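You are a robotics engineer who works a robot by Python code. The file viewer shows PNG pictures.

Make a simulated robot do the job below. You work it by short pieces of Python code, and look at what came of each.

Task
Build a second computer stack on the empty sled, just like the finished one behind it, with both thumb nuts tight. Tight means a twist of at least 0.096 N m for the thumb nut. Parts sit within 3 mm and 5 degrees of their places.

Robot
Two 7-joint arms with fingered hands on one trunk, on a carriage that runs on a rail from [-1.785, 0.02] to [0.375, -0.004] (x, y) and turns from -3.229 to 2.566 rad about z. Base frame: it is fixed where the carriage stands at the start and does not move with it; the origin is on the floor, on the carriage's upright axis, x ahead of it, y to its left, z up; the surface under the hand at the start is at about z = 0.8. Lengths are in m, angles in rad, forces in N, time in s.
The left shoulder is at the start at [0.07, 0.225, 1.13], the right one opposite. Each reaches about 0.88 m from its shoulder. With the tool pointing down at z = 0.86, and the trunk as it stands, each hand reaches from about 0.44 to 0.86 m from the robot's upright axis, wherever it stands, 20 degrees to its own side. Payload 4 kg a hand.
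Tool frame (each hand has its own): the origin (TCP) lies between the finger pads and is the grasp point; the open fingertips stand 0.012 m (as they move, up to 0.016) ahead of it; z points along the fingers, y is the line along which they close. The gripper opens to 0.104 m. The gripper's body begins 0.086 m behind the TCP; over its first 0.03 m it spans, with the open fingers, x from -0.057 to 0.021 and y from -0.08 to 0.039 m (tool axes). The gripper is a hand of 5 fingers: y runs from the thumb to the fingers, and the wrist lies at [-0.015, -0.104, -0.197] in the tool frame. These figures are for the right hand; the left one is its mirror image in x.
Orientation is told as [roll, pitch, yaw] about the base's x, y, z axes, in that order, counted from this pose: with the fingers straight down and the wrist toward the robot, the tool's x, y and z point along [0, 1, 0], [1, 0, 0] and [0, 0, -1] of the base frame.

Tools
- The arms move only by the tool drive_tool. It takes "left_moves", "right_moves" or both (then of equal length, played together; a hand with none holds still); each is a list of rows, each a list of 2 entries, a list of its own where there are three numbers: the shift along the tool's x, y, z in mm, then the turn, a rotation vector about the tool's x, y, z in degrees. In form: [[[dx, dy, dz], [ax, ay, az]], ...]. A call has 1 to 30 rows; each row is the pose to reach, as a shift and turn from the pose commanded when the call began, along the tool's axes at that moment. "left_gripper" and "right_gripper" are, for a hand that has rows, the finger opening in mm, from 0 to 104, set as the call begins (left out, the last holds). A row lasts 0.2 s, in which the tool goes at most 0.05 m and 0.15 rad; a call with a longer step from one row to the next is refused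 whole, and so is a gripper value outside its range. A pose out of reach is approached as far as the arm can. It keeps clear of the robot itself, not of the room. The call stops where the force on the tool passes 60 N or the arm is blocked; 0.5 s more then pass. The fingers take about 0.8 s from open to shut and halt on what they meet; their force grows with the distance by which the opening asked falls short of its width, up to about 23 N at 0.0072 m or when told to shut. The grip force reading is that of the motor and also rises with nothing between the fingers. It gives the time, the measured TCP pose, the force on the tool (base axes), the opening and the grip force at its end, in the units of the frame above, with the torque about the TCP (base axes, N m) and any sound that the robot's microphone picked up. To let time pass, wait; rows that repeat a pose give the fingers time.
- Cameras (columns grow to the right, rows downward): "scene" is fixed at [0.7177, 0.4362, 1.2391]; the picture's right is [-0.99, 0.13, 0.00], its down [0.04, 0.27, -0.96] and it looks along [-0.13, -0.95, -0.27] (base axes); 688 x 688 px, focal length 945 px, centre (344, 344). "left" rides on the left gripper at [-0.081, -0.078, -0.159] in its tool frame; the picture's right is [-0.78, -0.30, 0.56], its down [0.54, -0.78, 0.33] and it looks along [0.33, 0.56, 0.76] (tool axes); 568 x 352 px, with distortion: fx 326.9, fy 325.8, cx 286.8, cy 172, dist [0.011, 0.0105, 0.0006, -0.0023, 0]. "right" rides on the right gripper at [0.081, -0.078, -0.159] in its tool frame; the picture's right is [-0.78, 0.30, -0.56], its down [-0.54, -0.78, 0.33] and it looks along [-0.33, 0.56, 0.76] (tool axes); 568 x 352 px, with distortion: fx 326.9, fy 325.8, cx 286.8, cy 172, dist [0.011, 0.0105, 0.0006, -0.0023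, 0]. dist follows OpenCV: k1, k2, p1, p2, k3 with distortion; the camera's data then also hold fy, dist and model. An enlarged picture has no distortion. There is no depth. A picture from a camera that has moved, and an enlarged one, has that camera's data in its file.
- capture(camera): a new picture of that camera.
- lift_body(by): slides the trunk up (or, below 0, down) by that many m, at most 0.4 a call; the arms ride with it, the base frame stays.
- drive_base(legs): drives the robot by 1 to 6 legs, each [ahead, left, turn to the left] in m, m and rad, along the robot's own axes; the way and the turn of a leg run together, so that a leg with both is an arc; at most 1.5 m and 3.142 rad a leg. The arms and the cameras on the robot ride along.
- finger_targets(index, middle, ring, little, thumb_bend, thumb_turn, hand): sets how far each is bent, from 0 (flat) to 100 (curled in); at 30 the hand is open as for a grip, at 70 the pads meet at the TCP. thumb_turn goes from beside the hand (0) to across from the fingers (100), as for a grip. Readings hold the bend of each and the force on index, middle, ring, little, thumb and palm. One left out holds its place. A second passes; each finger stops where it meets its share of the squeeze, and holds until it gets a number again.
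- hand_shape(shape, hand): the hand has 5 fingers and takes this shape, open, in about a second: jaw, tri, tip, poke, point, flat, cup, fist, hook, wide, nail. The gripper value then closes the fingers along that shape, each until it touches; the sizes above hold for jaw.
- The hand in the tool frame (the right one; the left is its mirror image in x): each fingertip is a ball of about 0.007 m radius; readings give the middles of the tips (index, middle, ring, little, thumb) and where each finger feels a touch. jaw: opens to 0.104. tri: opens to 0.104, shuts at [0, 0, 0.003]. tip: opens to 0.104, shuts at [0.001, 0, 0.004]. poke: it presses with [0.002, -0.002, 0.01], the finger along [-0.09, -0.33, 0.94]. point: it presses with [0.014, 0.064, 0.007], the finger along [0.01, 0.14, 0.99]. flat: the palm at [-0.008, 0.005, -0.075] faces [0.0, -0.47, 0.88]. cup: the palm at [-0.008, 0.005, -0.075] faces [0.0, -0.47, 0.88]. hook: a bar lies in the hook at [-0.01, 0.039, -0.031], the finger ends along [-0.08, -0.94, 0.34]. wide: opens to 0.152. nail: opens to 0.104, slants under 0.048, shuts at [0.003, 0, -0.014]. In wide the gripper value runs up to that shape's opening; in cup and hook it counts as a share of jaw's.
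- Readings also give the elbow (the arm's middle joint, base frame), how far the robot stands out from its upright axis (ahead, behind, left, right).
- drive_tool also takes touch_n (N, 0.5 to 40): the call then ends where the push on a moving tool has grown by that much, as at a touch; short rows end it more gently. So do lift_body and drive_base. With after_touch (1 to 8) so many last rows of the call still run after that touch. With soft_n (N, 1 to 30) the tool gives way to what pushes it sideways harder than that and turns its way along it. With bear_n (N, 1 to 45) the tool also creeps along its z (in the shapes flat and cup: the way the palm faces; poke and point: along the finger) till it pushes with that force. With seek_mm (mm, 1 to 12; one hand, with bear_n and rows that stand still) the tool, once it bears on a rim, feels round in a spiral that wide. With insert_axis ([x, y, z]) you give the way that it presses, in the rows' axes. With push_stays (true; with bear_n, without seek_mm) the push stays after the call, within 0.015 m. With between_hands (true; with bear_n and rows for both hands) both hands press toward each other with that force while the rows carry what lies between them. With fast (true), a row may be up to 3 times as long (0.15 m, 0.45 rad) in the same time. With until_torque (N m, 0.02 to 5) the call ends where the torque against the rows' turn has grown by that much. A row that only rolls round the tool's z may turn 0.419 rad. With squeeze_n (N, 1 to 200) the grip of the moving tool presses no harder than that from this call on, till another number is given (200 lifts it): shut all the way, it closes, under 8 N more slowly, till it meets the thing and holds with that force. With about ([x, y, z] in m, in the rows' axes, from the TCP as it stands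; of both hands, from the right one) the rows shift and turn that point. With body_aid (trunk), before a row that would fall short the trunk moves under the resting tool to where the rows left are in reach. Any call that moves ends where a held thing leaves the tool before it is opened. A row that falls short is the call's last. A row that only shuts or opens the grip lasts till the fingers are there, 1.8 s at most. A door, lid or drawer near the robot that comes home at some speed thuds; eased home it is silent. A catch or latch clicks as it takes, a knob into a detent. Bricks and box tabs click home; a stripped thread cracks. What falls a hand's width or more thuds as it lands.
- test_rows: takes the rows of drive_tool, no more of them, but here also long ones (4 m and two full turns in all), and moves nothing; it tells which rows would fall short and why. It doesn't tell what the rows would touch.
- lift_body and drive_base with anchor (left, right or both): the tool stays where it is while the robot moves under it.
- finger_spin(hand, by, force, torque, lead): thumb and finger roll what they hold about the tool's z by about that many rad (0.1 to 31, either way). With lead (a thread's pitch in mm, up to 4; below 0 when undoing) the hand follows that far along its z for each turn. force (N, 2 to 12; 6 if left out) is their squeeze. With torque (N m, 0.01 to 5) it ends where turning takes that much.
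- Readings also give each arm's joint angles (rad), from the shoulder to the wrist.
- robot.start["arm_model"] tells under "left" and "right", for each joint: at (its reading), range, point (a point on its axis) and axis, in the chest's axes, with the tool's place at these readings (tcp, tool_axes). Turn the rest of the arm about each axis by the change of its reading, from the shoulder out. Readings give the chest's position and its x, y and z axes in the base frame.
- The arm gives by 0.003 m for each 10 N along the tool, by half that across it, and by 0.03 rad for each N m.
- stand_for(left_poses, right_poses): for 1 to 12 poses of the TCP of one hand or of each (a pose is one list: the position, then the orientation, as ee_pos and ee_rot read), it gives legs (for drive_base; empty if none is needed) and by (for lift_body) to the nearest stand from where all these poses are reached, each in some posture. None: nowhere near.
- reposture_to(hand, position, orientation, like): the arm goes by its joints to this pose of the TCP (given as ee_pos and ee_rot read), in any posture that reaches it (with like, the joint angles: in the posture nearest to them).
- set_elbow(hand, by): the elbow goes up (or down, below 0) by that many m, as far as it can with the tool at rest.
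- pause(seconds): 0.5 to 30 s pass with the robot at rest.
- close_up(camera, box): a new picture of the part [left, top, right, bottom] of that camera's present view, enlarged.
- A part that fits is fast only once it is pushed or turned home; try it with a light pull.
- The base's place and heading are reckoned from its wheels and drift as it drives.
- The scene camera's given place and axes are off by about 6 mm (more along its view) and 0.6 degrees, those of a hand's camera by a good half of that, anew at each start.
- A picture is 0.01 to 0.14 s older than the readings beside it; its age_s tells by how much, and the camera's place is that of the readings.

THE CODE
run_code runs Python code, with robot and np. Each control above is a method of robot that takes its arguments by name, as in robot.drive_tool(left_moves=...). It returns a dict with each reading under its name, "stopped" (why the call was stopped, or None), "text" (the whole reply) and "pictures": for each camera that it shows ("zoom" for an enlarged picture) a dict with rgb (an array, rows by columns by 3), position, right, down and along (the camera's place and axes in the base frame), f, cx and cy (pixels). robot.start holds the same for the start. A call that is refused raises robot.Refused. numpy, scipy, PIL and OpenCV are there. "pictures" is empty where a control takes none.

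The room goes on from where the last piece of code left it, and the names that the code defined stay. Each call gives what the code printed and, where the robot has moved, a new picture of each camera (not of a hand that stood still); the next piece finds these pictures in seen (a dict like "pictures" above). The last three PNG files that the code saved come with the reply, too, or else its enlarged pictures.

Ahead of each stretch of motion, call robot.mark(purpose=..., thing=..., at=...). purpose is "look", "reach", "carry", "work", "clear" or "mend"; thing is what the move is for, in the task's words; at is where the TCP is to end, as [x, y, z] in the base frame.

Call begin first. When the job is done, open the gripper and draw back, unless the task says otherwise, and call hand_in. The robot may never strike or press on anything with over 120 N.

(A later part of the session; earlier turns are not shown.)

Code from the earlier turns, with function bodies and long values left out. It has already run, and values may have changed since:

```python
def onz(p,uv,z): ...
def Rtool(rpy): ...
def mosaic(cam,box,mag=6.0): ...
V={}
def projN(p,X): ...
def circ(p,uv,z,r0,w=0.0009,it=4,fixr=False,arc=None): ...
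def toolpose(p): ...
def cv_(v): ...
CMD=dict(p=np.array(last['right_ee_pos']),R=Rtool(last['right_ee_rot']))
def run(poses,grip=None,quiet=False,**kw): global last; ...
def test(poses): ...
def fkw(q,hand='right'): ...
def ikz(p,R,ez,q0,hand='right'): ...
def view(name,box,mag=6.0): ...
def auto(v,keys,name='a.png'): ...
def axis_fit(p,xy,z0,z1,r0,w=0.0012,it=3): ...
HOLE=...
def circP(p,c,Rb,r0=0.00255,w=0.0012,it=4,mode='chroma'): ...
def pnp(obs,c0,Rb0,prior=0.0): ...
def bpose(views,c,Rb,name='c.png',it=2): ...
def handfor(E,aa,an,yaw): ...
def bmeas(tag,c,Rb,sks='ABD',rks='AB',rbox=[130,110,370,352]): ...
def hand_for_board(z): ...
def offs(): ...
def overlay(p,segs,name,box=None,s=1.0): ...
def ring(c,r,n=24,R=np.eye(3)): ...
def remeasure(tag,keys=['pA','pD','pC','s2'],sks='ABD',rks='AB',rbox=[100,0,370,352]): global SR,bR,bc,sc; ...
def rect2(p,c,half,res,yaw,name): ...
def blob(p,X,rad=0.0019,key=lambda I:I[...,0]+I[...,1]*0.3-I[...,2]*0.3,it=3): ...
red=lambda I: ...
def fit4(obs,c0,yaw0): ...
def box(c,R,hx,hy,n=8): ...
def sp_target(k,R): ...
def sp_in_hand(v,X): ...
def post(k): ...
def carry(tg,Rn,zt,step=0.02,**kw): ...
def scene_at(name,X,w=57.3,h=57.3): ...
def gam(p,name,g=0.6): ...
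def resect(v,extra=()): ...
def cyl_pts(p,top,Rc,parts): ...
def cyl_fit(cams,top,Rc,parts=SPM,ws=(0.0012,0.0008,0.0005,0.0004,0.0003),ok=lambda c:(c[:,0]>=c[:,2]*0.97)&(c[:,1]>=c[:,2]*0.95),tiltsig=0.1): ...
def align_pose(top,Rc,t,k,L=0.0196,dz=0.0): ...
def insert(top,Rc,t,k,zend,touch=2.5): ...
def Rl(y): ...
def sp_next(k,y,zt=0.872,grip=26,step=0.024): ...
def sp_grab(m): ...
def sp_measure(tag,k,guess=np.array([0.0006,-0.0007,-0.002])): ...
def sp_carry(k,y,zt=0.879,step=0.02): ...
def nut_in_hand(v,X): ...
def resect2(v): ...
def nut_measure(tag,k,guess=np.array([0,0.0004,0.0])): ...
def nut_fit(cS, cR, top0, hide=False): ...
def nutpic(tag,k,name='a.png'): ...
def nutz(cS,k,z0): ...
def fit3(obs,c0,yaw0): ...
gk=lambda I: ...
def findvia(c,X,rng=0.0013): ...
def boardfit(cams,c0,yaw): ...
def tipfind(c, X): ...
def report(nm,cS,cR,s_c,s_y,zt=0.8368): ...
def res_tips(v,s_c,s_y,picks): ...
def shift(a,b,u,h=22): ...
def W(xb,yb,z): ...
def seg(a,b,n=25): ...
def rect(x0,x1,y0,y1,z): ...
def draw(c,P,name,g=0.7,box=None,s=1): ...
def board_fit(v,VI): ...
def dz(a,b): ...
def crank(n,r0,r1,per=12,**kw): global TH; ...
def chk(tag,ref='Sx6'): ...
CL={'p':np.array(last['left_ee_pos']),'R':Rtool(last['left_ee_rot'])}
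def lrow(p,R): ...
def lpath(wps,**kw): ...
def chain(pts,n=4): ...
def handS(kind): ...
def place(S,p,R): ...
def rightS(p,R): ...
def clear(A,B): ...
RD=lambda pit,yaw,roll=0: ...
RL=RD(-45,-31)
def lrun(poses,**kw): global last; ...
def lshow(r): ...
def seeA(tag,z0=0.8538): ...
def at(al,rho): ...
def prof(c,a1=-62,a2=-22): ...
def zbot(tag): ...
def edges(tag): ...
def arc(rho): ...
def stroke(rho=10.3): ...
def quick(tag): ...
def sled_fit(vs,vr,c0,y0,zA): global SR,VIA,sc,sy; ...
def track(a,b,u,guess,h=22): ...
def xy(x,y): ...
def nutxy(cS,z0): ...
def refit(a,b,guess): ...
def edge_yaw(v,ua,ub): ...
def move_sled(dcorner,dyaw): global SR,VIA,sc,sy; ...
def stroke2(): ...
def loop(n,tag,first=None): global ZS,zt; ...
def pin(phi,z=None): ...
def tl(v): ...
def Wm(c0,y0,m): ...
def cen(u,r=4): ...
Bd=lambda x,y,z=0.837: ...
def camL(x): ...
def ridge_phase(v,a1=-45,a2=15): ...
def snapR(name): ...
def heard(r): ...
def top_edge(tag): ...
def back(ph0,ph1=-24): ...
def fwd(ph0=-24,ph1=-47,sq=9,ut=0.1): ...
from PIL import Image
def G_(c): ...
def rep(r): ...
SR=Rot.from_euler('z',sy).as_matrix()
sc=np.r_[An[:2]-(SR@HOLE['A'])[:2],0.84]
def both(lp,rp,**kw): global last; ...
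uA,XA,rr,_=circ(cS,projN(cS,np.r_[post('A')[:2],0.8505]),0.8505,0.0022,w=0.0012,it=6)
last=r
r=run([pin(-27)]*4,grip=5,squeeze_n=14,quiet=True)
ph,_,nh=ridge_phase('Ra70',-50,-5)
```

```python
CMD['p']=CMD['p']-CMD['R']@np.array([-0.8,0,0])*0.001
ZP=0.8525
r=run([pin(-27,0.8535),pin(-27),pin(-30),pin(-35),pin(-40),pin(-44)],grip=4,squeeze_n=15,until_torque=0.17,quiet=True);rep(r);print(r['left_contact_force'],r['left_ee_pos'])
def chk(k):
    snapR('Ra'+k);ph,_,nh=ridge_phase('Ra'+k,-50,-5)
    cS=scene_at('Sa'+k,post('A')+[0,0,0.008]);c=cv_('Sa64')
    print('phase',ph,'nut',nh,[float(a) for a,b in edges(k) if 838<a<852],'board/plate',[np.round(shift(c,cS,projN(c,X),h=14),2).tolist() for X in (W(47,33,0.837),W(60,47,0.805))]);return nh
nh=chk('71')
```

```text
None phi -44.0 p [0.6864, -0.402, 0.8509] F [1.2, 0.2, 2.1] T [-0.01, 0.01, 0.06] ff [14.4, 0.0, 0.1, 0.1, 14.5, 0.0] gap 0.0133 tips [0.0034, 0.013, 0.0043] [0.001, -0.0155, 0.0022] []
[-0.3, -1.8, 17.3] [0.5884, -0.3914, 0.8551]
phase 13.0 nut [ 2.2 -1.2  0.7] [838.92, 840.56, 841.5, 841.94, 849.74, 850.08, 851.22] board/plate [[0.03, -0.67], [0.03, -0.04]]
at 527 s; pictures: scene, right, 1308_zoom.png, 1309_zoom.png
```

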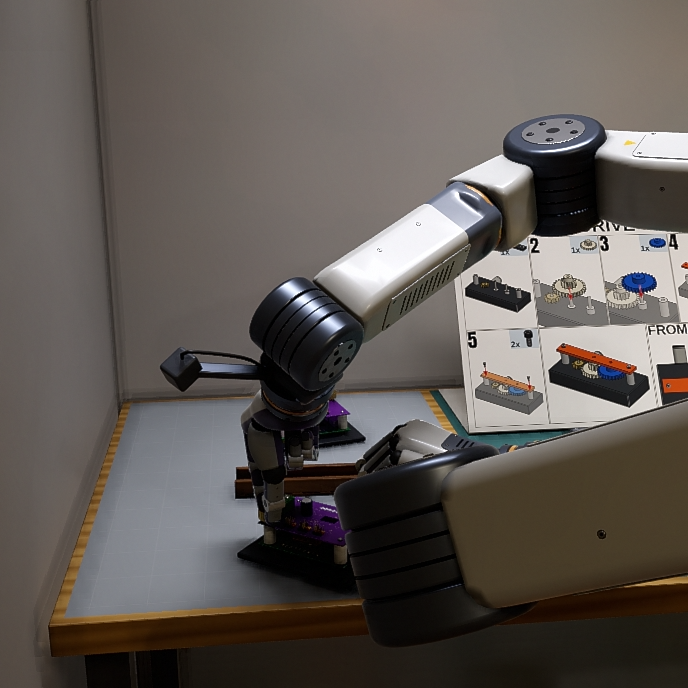

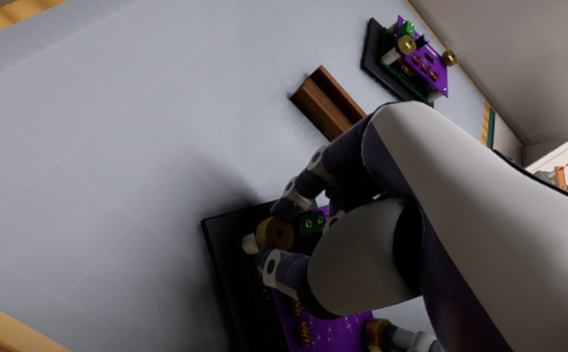

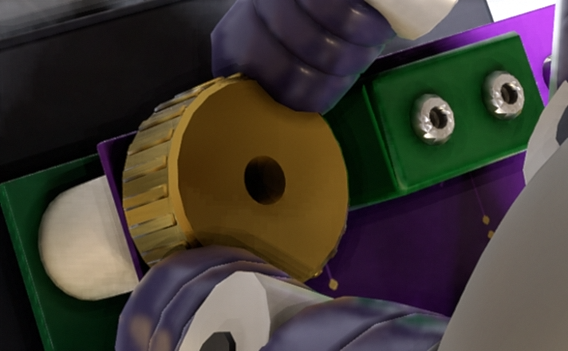

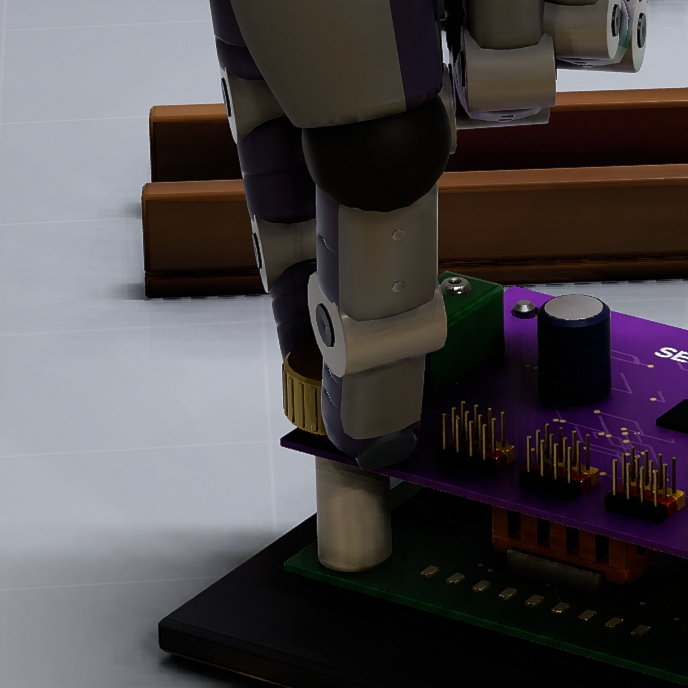

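```python
print(last.get('right_touch'))
r=run([pin(-48),pin(-52),pin(-56)],until_torque=0.11,quiet=True);rep(r);print(r.get('right_touch'),r['left_contact_force'],r['left_ee_pos'])
nh=chk('72')
```

```text
[[0.003, 0.0094, 0.0041], None, None, None, [0.001, -0.0095, 0.0024]]
stopped in row 3 (right hand): the torque grew by the amount asked; the commanded pose is now the measured one phi -51.4 p [0.6875, -0.4017, 0.8518] F [0.9, 0.4, 1.7] T [-0.01, -0.02, 0.14] ff [17.9, 0.0, 0.0, 0.0, 15.6, 0.1] gap 0.0144 tips [0.0017, 0.0137, 0.005] [-0.0007, -0.0159, 0.0027] []
[[-0.0005, 0.01, 0.0028], None, None, None, [-0.0005, -0.0114, 0.0028]] [-0.6, -1.6, 16.4] [0.5886, -0.3915, 0.8551]
phase 12.7 nut [ 0.3 -0.9  1.2] [839.54, 840.54, 841.46, 841.92, 849.74, 850.1] board/plate [[0.13, -0.64], [0.05, -0.03]]
at 529 s; pictures: scene, right, 1312_zoom.png, 1313_zoom.png
```

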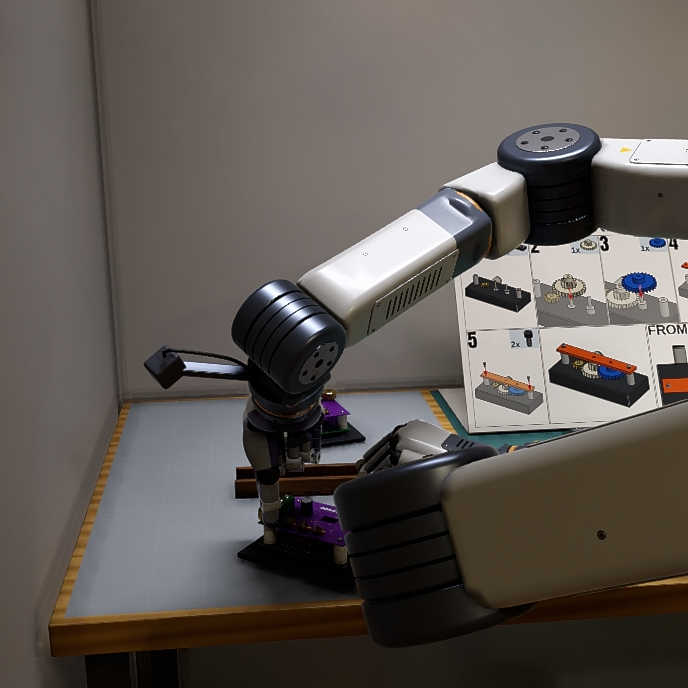

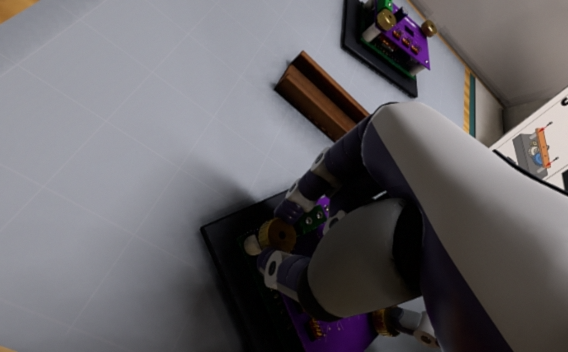

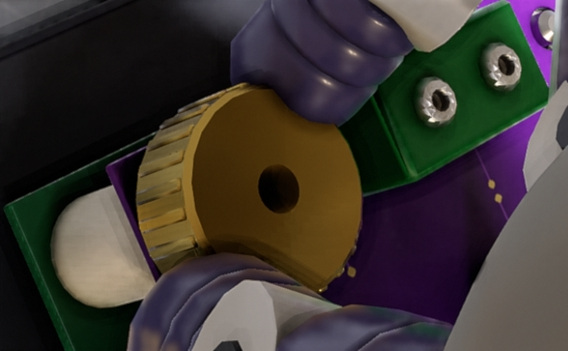

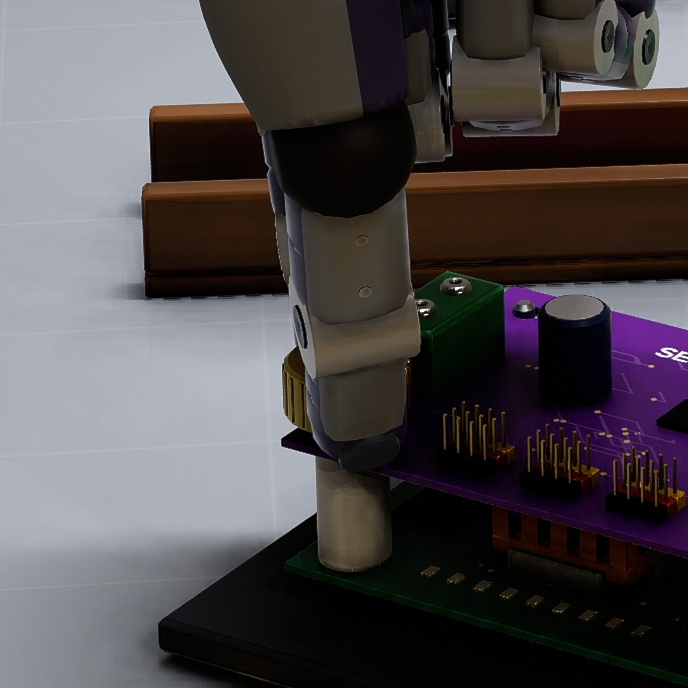

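```python
r72=last
c=cv_('Ra72');t,R=toolpose(V['Ra72'])
cS=cv_('Sa65')
# terminal's top corners from two views
print('scene corner',onz(cS,np.array([502,287.]),0.849))
for z in (0.847,0.848,0.849,0.850):
    K=onz(c,np.array([376,92.])*[564/568,348/352],z);K2=onz(c,np.array([415,176.])*[564/568,348/352],z)
    print(z,'corner tool',np.round(R.T@(K-t)*1000,1),'sled',np.round(SR.T@(K-sc)*1000,1)[:2],np.round(SR.T@(K2-sc)*1000,1)[:2],'dist to index centre',np.round(np.linalg.norm((R.T@(K-t)-np.array(r72['right_fingertips'][0]))[:2])*1000,1))
print(HOLE)
Image.fromarray(G_(c)).resize((1128,696),Image.BICUBIC).save('a.png')
V['L72']=mosaic('left',[260,160,350,240],6.0);Image.fromarray(G_(V['L72'])).resize((1080,960),Image.BICUBIC).save('b.png')
T=[robot.capture(camera='right').get('right_torque') for i in range(6)];print(T)
```

```text
scene corner [ 0.6603 -0.4273  0.849 ]
0.847 corner tool [-8.3 15.2  4.7] sled [43.2  7.9] [34.2  7.9] dist to index centre 10.1
0.848 corner tool [-7.7 14.6  3.7] sled [43.3  8.7] [34.3  8.6] dist to index centre 9.5
0.849 corner tool [-7.2 14.   2.7] sled [43.4  9.5] [34.5  9.4] dist to index centre 8.9
0.85 corner tool [-6.6 13.5  1.7] sled [43.5 10.3] [34.6 10.2] dist to index centre 8.3
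{'A': array([0.04 , 0.026, 0.   ]), 'B': array([ 0.04 , -0.026,  0.   ]), 'C': array([-0.04 , -0.026,  0.   ]), 'D': array([-0.04 ,  0.026,  0.   ])}
[None, None, None, None, None, None]
at 529 s; pictures: a.png, b.png
```

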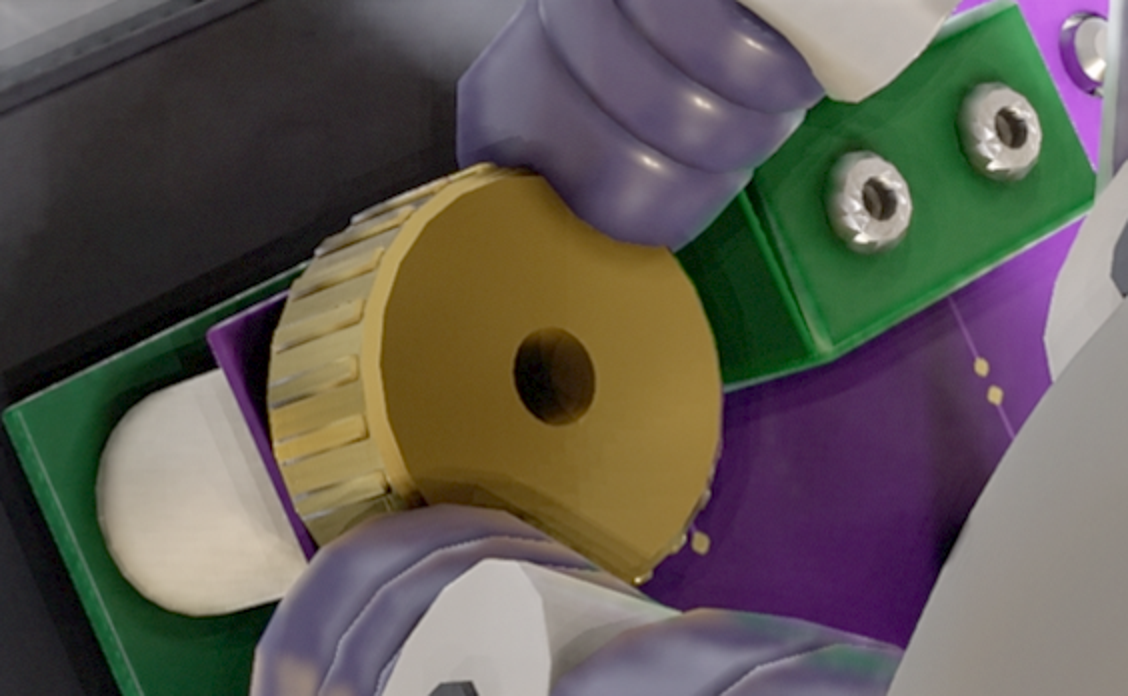

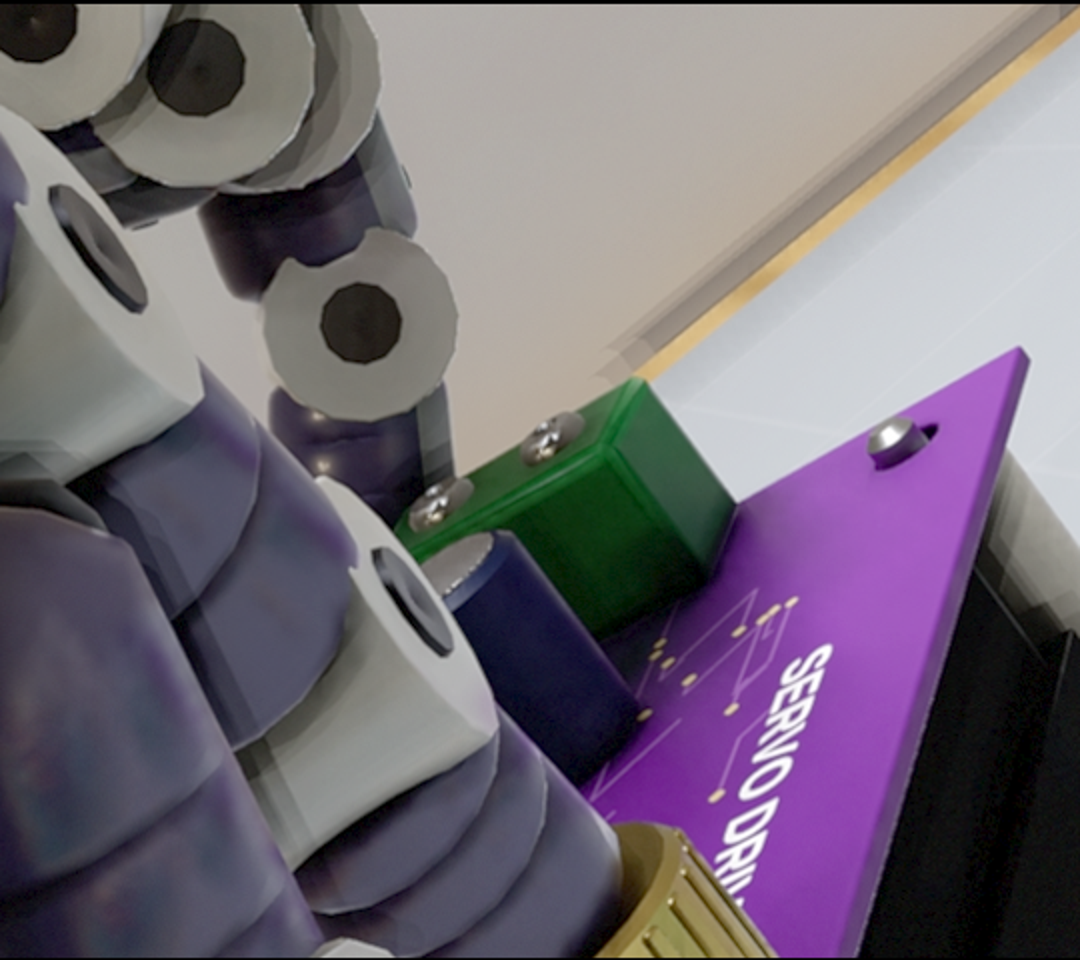

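```python
CMD['p']=np.array(r72['right_ee_pos']);CMD['R']=Rtool(r72['right_ee_rot'])
# keep the tool axis on the nut: offset between my nut model and where the camera sees it
p_,R_=pin(-51.4,0.8518);off=CMD['p']+CMD['R']@np.array([nh[0]-0.5,nh[1]+0.5,0])*0.001-p_;off[2]=0;print(off)
CMD['p']=CMD['p']-off
ZP=0.8522
r=run([pin(-50),pin(-43),pin(-35),pin(-27),pin(-19),pin(-13),pin(-13)],grip=20,quiet=True);rep(r);print(r.get('right_touch'),r['left_contact_force'],r['left_ee_pos'])
nh=chk('73')
```

```text
[-0.0007 -0.0009  0.    ]
None phi -13.4 p [0.6864, -0.4, 0.8529] F [3.4, 1.8, -0.4] T [0.02, -0.03, -0.08] ff [1.6, 0.1, 0.1, 0.0, 4.1, 0.0] gap 0.0222 tips [0.0006, 0.0165, 0.0041] [0.0023, -0.0188, 0.0031] []
[[0.0005, 0.0108, 0.0039], None, None, None, [-0.0037, -0.0187, 0.0084]] [0.5, -0.9, 15.9] [0.5893, -0.3911, 0.8555]
phase 13.0 nut [-0.9  1.1  2.5] [839.04, 840.4, 841.5, 841.94, 850.06, 851.16] board/plate [[0.16, -0.61], [-0.01, -0.04]]
at 531 s; pictures: scene, right, 1324_zoom.png, 1325_zoom.png
```

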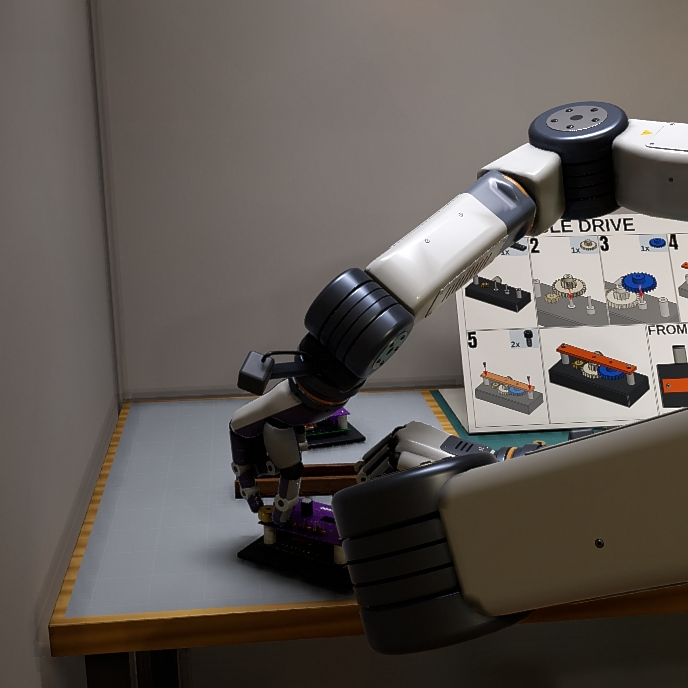

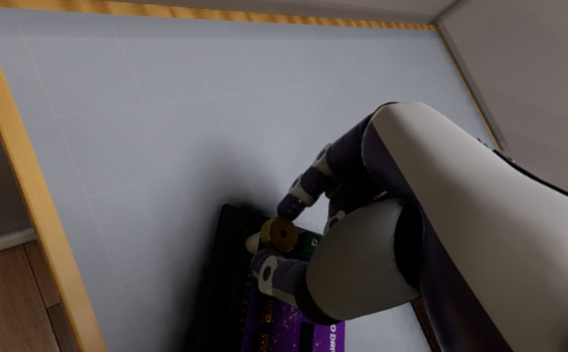

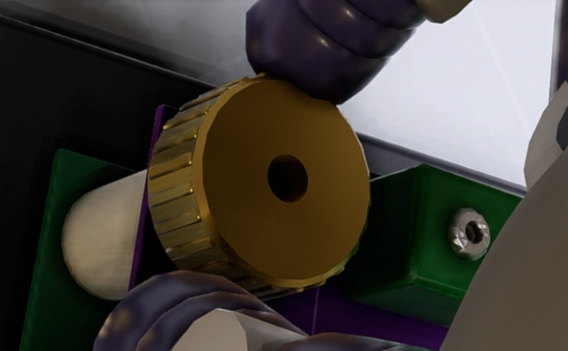

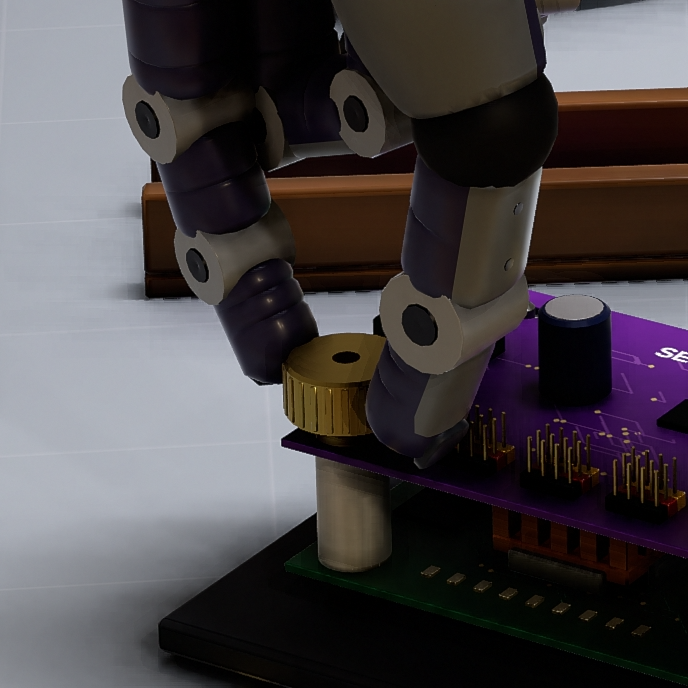

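```python
CMD['p']=CMD['p']-CMD['R']@np.array([-0.8,1.0,0])*0.001
ZP=0.8512
r=run([pin(-17)]*4,grip=4,squeeze_n=17,quiet=True);rep(r);print(r.get('right_touch'),r['left_contact_force'],r['left_ee_pos'])
nh=chk('74')
```

```text
None phi -16.8 p [0.6872, -0.3996, 0.8502] F [-1.1, 3.3, 0.4] T [0.03, -0.07, -0.02] ff [13.5, 0.0, 0.1, 0.0, 16.6, 0.0] gap 0.0185 tips [0.0014, 0.0152, 0.0028] [0.0027, -0.012, 0.0029] []
[[0.0017, 0.0106, 0.0034], None, None, None, [0.0008, -0.0077, 0.0028]] [1.5, -0.2, 14.8] [0.5892, -0.3911, 0.8555]
phase 13.0 nut [-0.3  1.  -0.2] [838.92, 840.42, 841.52, 841.96, 850.08, 851.18] board/plate [[0.15, -0.61], [0.04, -0.04]]
at 532 s; pictures: scene, right, 1328_zoom.png, 1329_zoom.png
```

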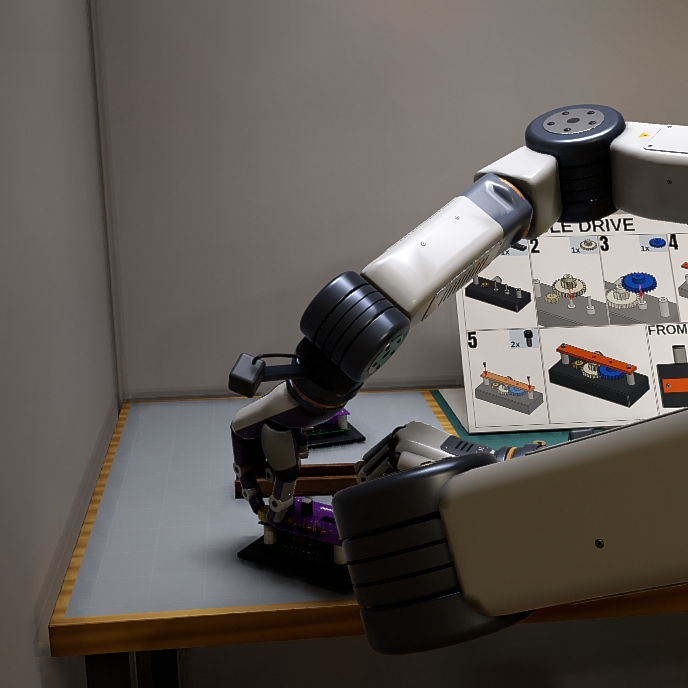

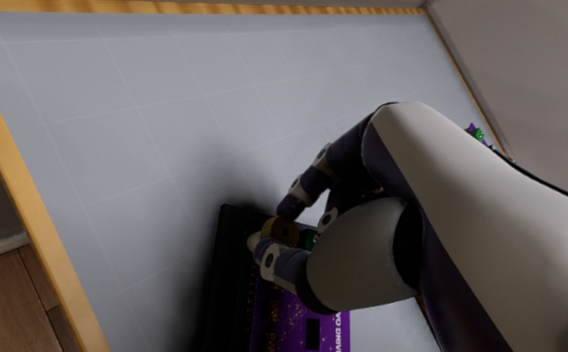

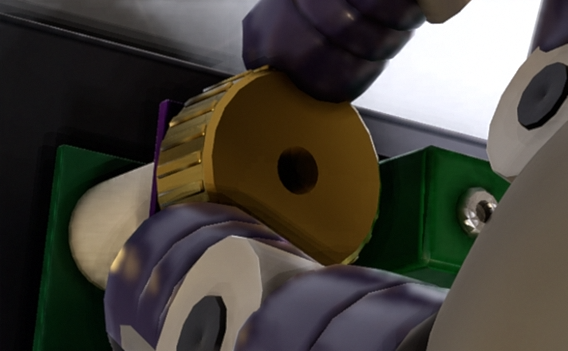

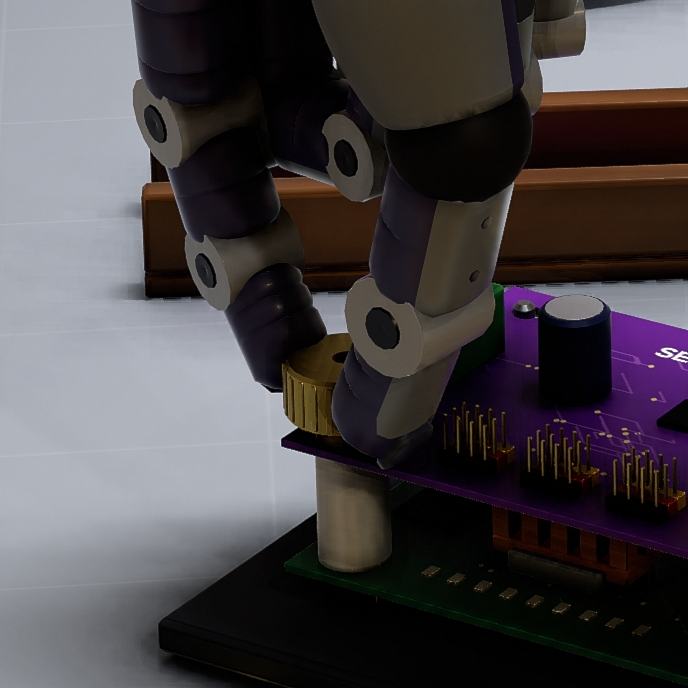

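```python
CMD['p']=CMD['p']-CMD['R']@np.array([-1.0,-0.4,0])*0.001
r=run([pin(-20),pin(-26),pin(-32),pin(-38),pin(-44)],until_torque=0.15,quiet=True);rep(r);print(r.get('right_touch'),r['left_contact_force'],r['left_ee_pos'])
r75=r
nh=chk('75')
```

```text
None phi -43.7 p [0.6881, -0.4007, 0.8525] F [5.8, 3.4, 0.7] T [-0.01, -0.01, 0.12] ff [16.9, 0.1, 0.0, 0.0, 16.2, 0.0] gap 0.0182 tips [0.0043, 0.0149, 0.0022] [-0.0011, -0.0124, 0.0013] []
[[0.0026, 0.0127, 0.0028], None, None, None, [-0.0011, -0.0069, 0.002]] [1.4, -4.4, 16.8] [0.5893, -0.391, 0.8558]
phase 12.3 nut [-1.6  2.6  1.4] [838.88, 839.98, 841.4, 842.58] board/plate [[0.3, -1.66], [0.27, -1.27]]
at 533 s; pictures: scene, right, 1332_zoom.png, 1333_zoom.png
```

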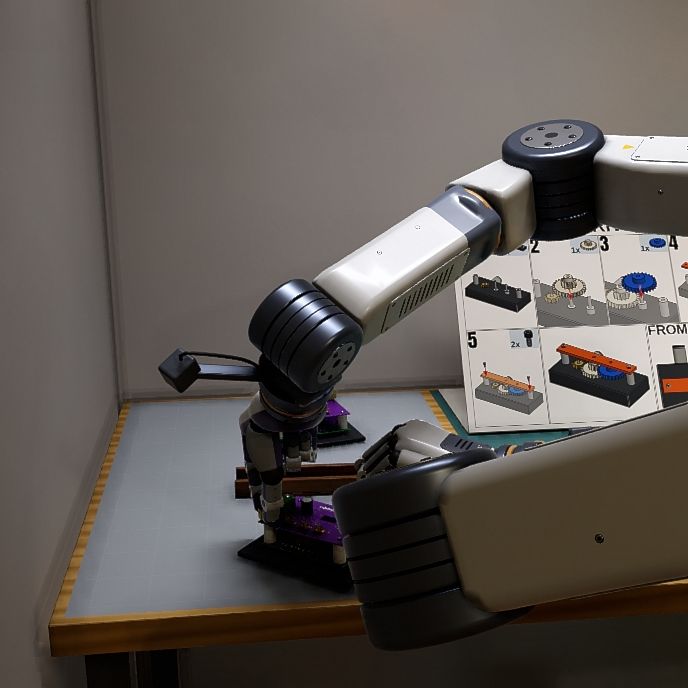

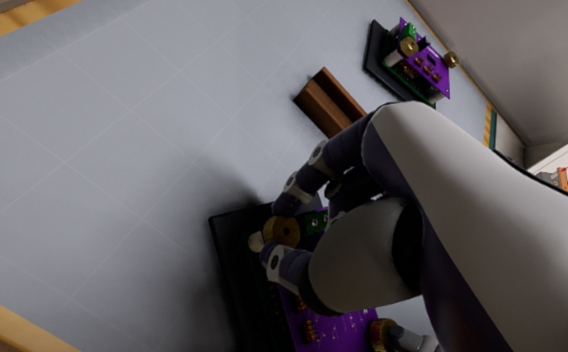

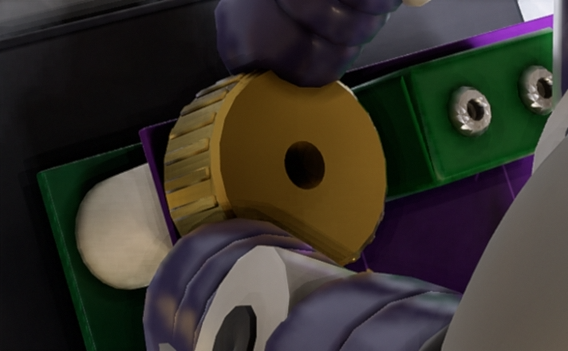

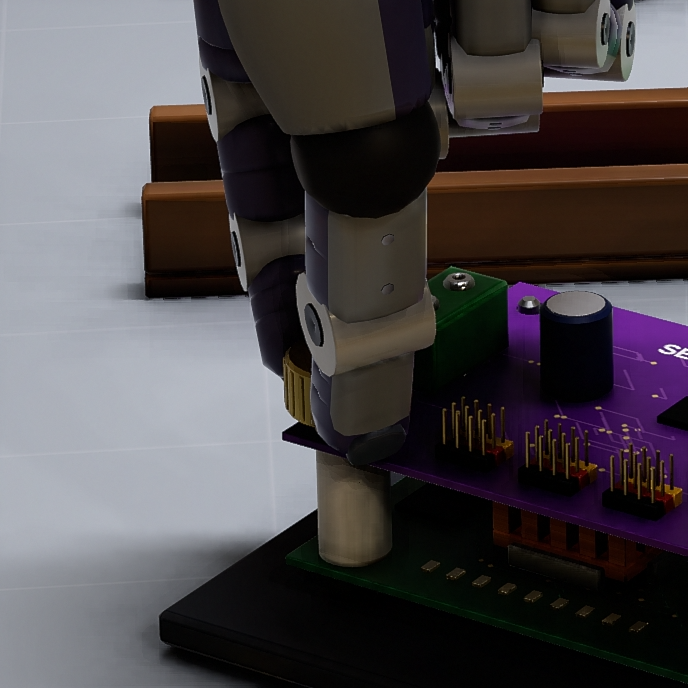

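```python
CMD['p']=CMD['p']-np.array([0.0005,0.0007,0])
r=run([pin(-47,ZP-0.0005),pin(-50,ZP-0.001),pin(-53,ZP-0.001)],until_torque=0.07,quiet=True);rep(r);print(r.get('right_touch'),r['left_contact_force'],r['left_ee_pos'])
r76=r
nh=chk('76')
```

```text
None phi -52.9 p [0.6882, -0.4045, 0.8496] F [5.8, -4.8, 0.3] T [0.12, -0.1, 0.07] ff [8.8, 0.1, 0.1, 0.0, 8.1, 0.0] gap 0.017 tips [0.001, 0.0124, 0.0026] [0.012, 0.0, -0.0017] []
[[-0.0003, 0.0083, 0.0016], None, None, None, [0.0079, -0.003, 0.0035]] [0.2, 1.3, 16.9] [0.59, -0.3922, 0.855]
phase 9.4 nut [-2.3 -0.9 -0.7] [838.14, 839.2, 840.48, 840.92, 849.14, 850.04] board/plate [[0.43, 0.46], [-0.97, -0.77]]
at 535 s; pictures: scene, right, 1336_zoom.png, 1337_zoom.png
```

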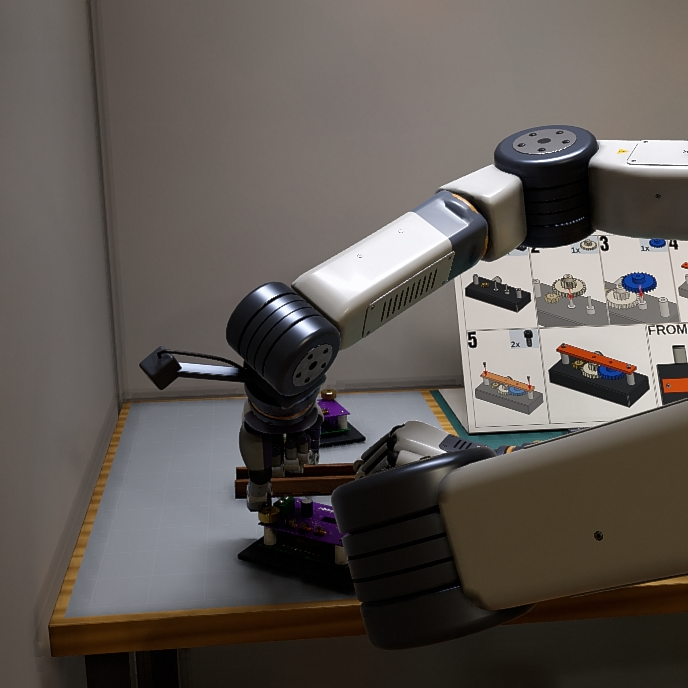

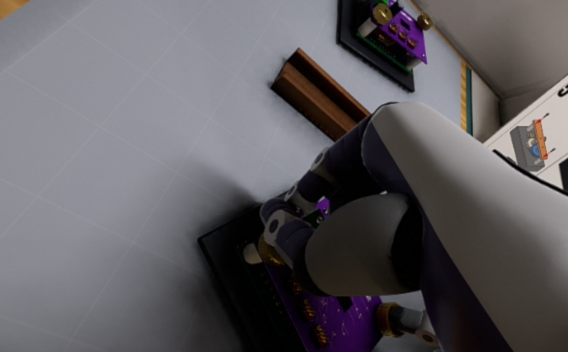

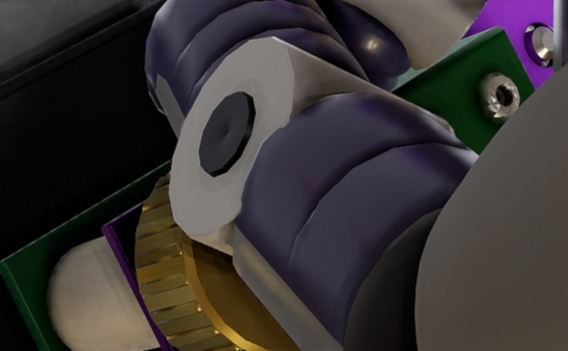

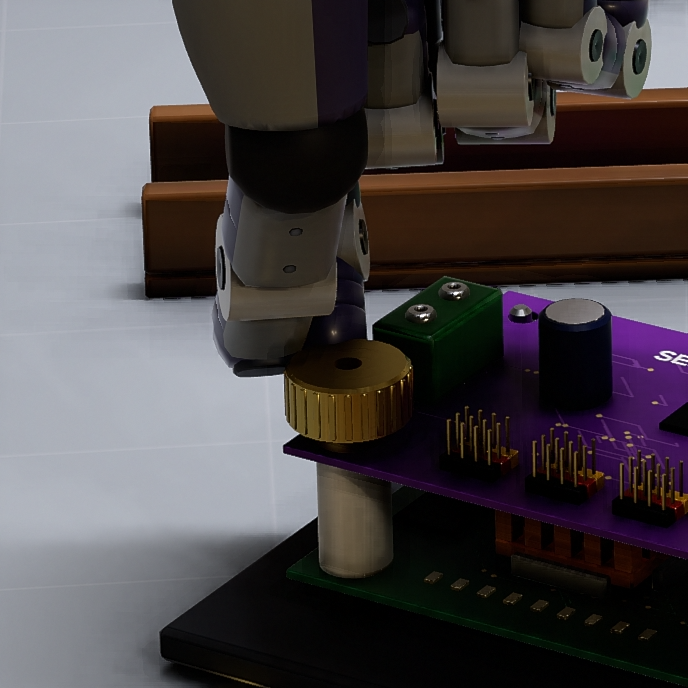

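```python
robot.mark(purpose="mend", thing="thumb nut", at=[0.692,-0.408,0.868])
pc,Rc_=CMD['p'].copy(),CMD['R'].copy()
r=run([(pc+[0.003,-0.003,0.001],Rc_),(pc+[0.006,-0.006,0.005],Rc_),(pc+[0.007,-0.007,0.013],Rc_),(pc+[0.006,-0.006,0.019],Rc_)],quiet=True);rep(r);print(r['left_contact_force'],r['left_ee_pos'])
cS=scene_at('Sa77',post('A')+[0,0,0.008])
uA,XA2,rr,_=circ(cS,np.array([349,363.]),0.8505,0.0022,w=0.0012,it=6);print('A scene',XA2,rr,(XA2-XA)*1000)
V['R77']=mosaic('right',[200,190,440,352],4.0); V['R77']['st']=last;Image.fromarray(G_(cv_('R77'))).save('a.png')
V['S77']=mosaic('scene',[225,480,350,600],6.0);Image.fromarray(G_(cv_('S77'))).save('b.png')
```

```text
stopped in row 3 (right hand): the held thing left the tool; the commanded pose is now the measured one phi -53.2 p [0.6903, -0.4102, 0.8541] F [-0.2, -2.8, 2.0] T [0.02, 0.03, -0.02] ff [0.0, 0.1, 0.0, 0.1, 0.1, 0.1] gap 0.0086 tips [0.0013, 0.0105, 0.0031] [0.0051, 0.0026, -0.0016] []
[4.2, 6.1, 18.0] [0.5908, -0.3889, 0.8561]
A scene [ 0.6873 -0.3965  0.8505] 0.0022521667450066227 [-0.2087  4.382   0.    ]
at 536 s; pictures: scene, right, a.png, b.png
```

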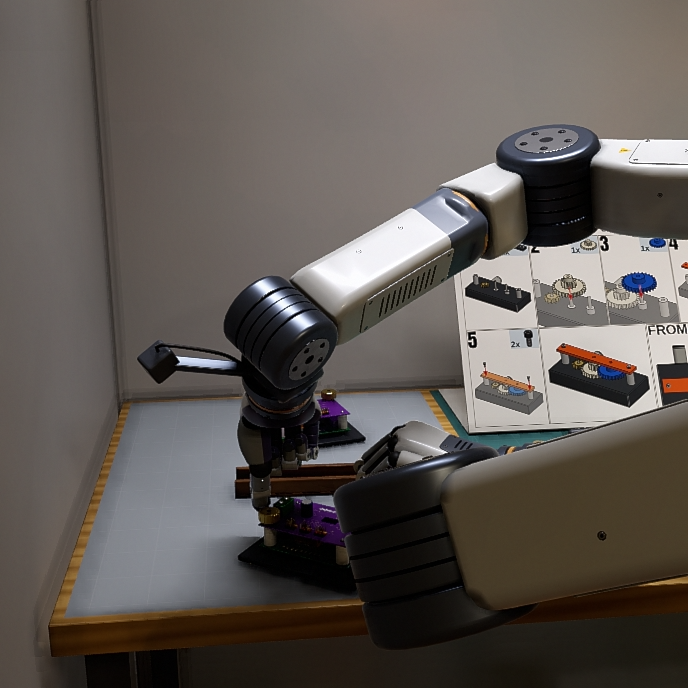

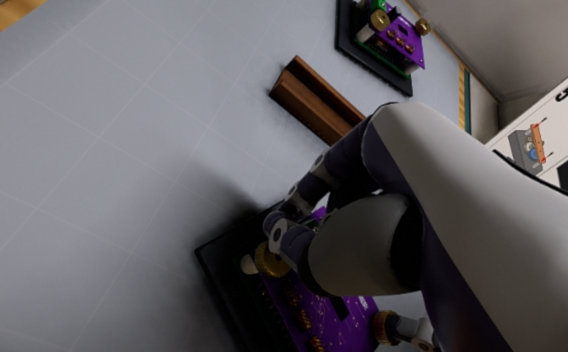

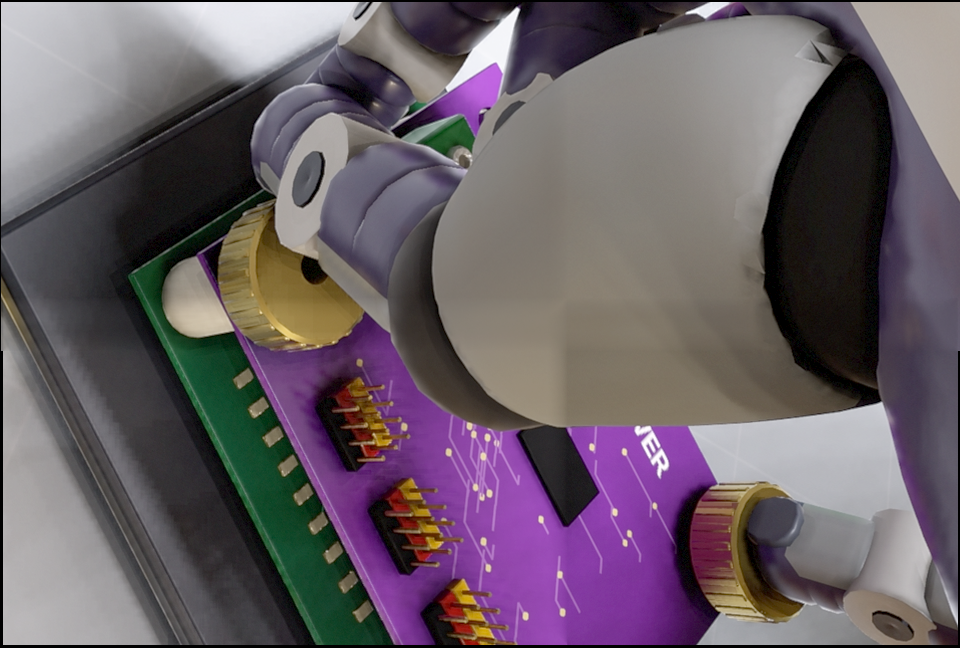

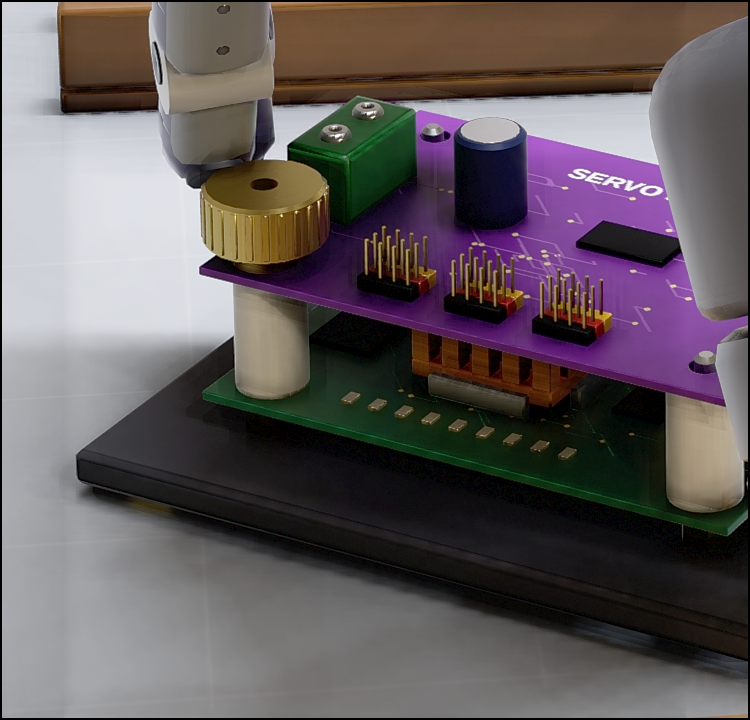

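```python
CMD['p']=np.array(last['right_ee_pos']);CMD['R']=Rtool(last['right_ee_rot'])
pc,Rc_=CMD['p'].copy(),CMD['R'].copy()
CL['p']=np.array([0.5907,-0.3903,0.849])
r=both([(CL['p']+[0,0,z],RL) for z in (0.004,0.009,0.014,0.016,0.016)],[(pc+d,Rc_) for d in ([0.001,-0.001,0.004],[0.001,0,0.009],[0,0.003,0.013],[-0.001,0.008,0.014],[-0.002,0.011,0.014])]);lshow(r);rep(r)
c77=cv_('Sa77');cS=scene_at('Sa78',post('A')+[0,0,0.008])
uA,XA3,rr,_=circ(cS,np.array([349,363.]),0.8505,0.0022,w=0.0012,it=6);print('A scene',XA3,(XA3-XA2)*1000)
print([shift(c77,cS,np.array(u),h=14) for u in ([286,451],[288,577],[162,632],[349,363],[521,312])])
z=robot.close_up(camera='scene',box=[225,480,350,605]);print(z['text'])
```

```text
t 538.2 stopped: None | Lpos [0.5884, -0.3889, 0.8633] [ -0.1 -44.9 -31.2] cmd [ 0.5907 -0.3903  0.865 ] F [-0.1, -0.1, -0.7] ff [0.0, 0.0, 0.1, 0.0, 0.0, 0.0] tip [-0.0023, 0.0005, 0.0034] touch None q [1.051, -0.033, -1.766, 1.637, -0.374, -1.714, 1.716] elbow [0.6085, -0.0157, 0.9773] | R [0.6875, -0.3961, 0.8637] [-1.0, -0.6, 0.0] ['heard: pop']
None phi -53.2 p [0.6875, -0.3961, 0.8637] F [-1.0, -0.6, 0.0] T [-0.01, 0.01, 0.01] ff [0.1, 0.0, 0.1, 0.1, 0.1, 0.0] gap 0.0069 tips [0.0012, 0.0072, 0.0027] [0.0015, -0.0037, 0.0009] ['heard: pop']
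A scene [ 0.6864 -0.3984  0.8505] [-0.9798 -1.8922  0.    ]
[[-0.03999999910593033, 0.46000000834465027], [0.009999999776482582, 0.07000000029802322], [-0.0, 0.0], [-0.03999999910593033, 0.09000000357627869], [-0.07999999821186066, 0.07999999821186066]]
5.50 times; it has an f, cx and cy of its own
at 538 s; pictures: scene, right, left, 1351_zoom.png, 1352_zoom.png
```

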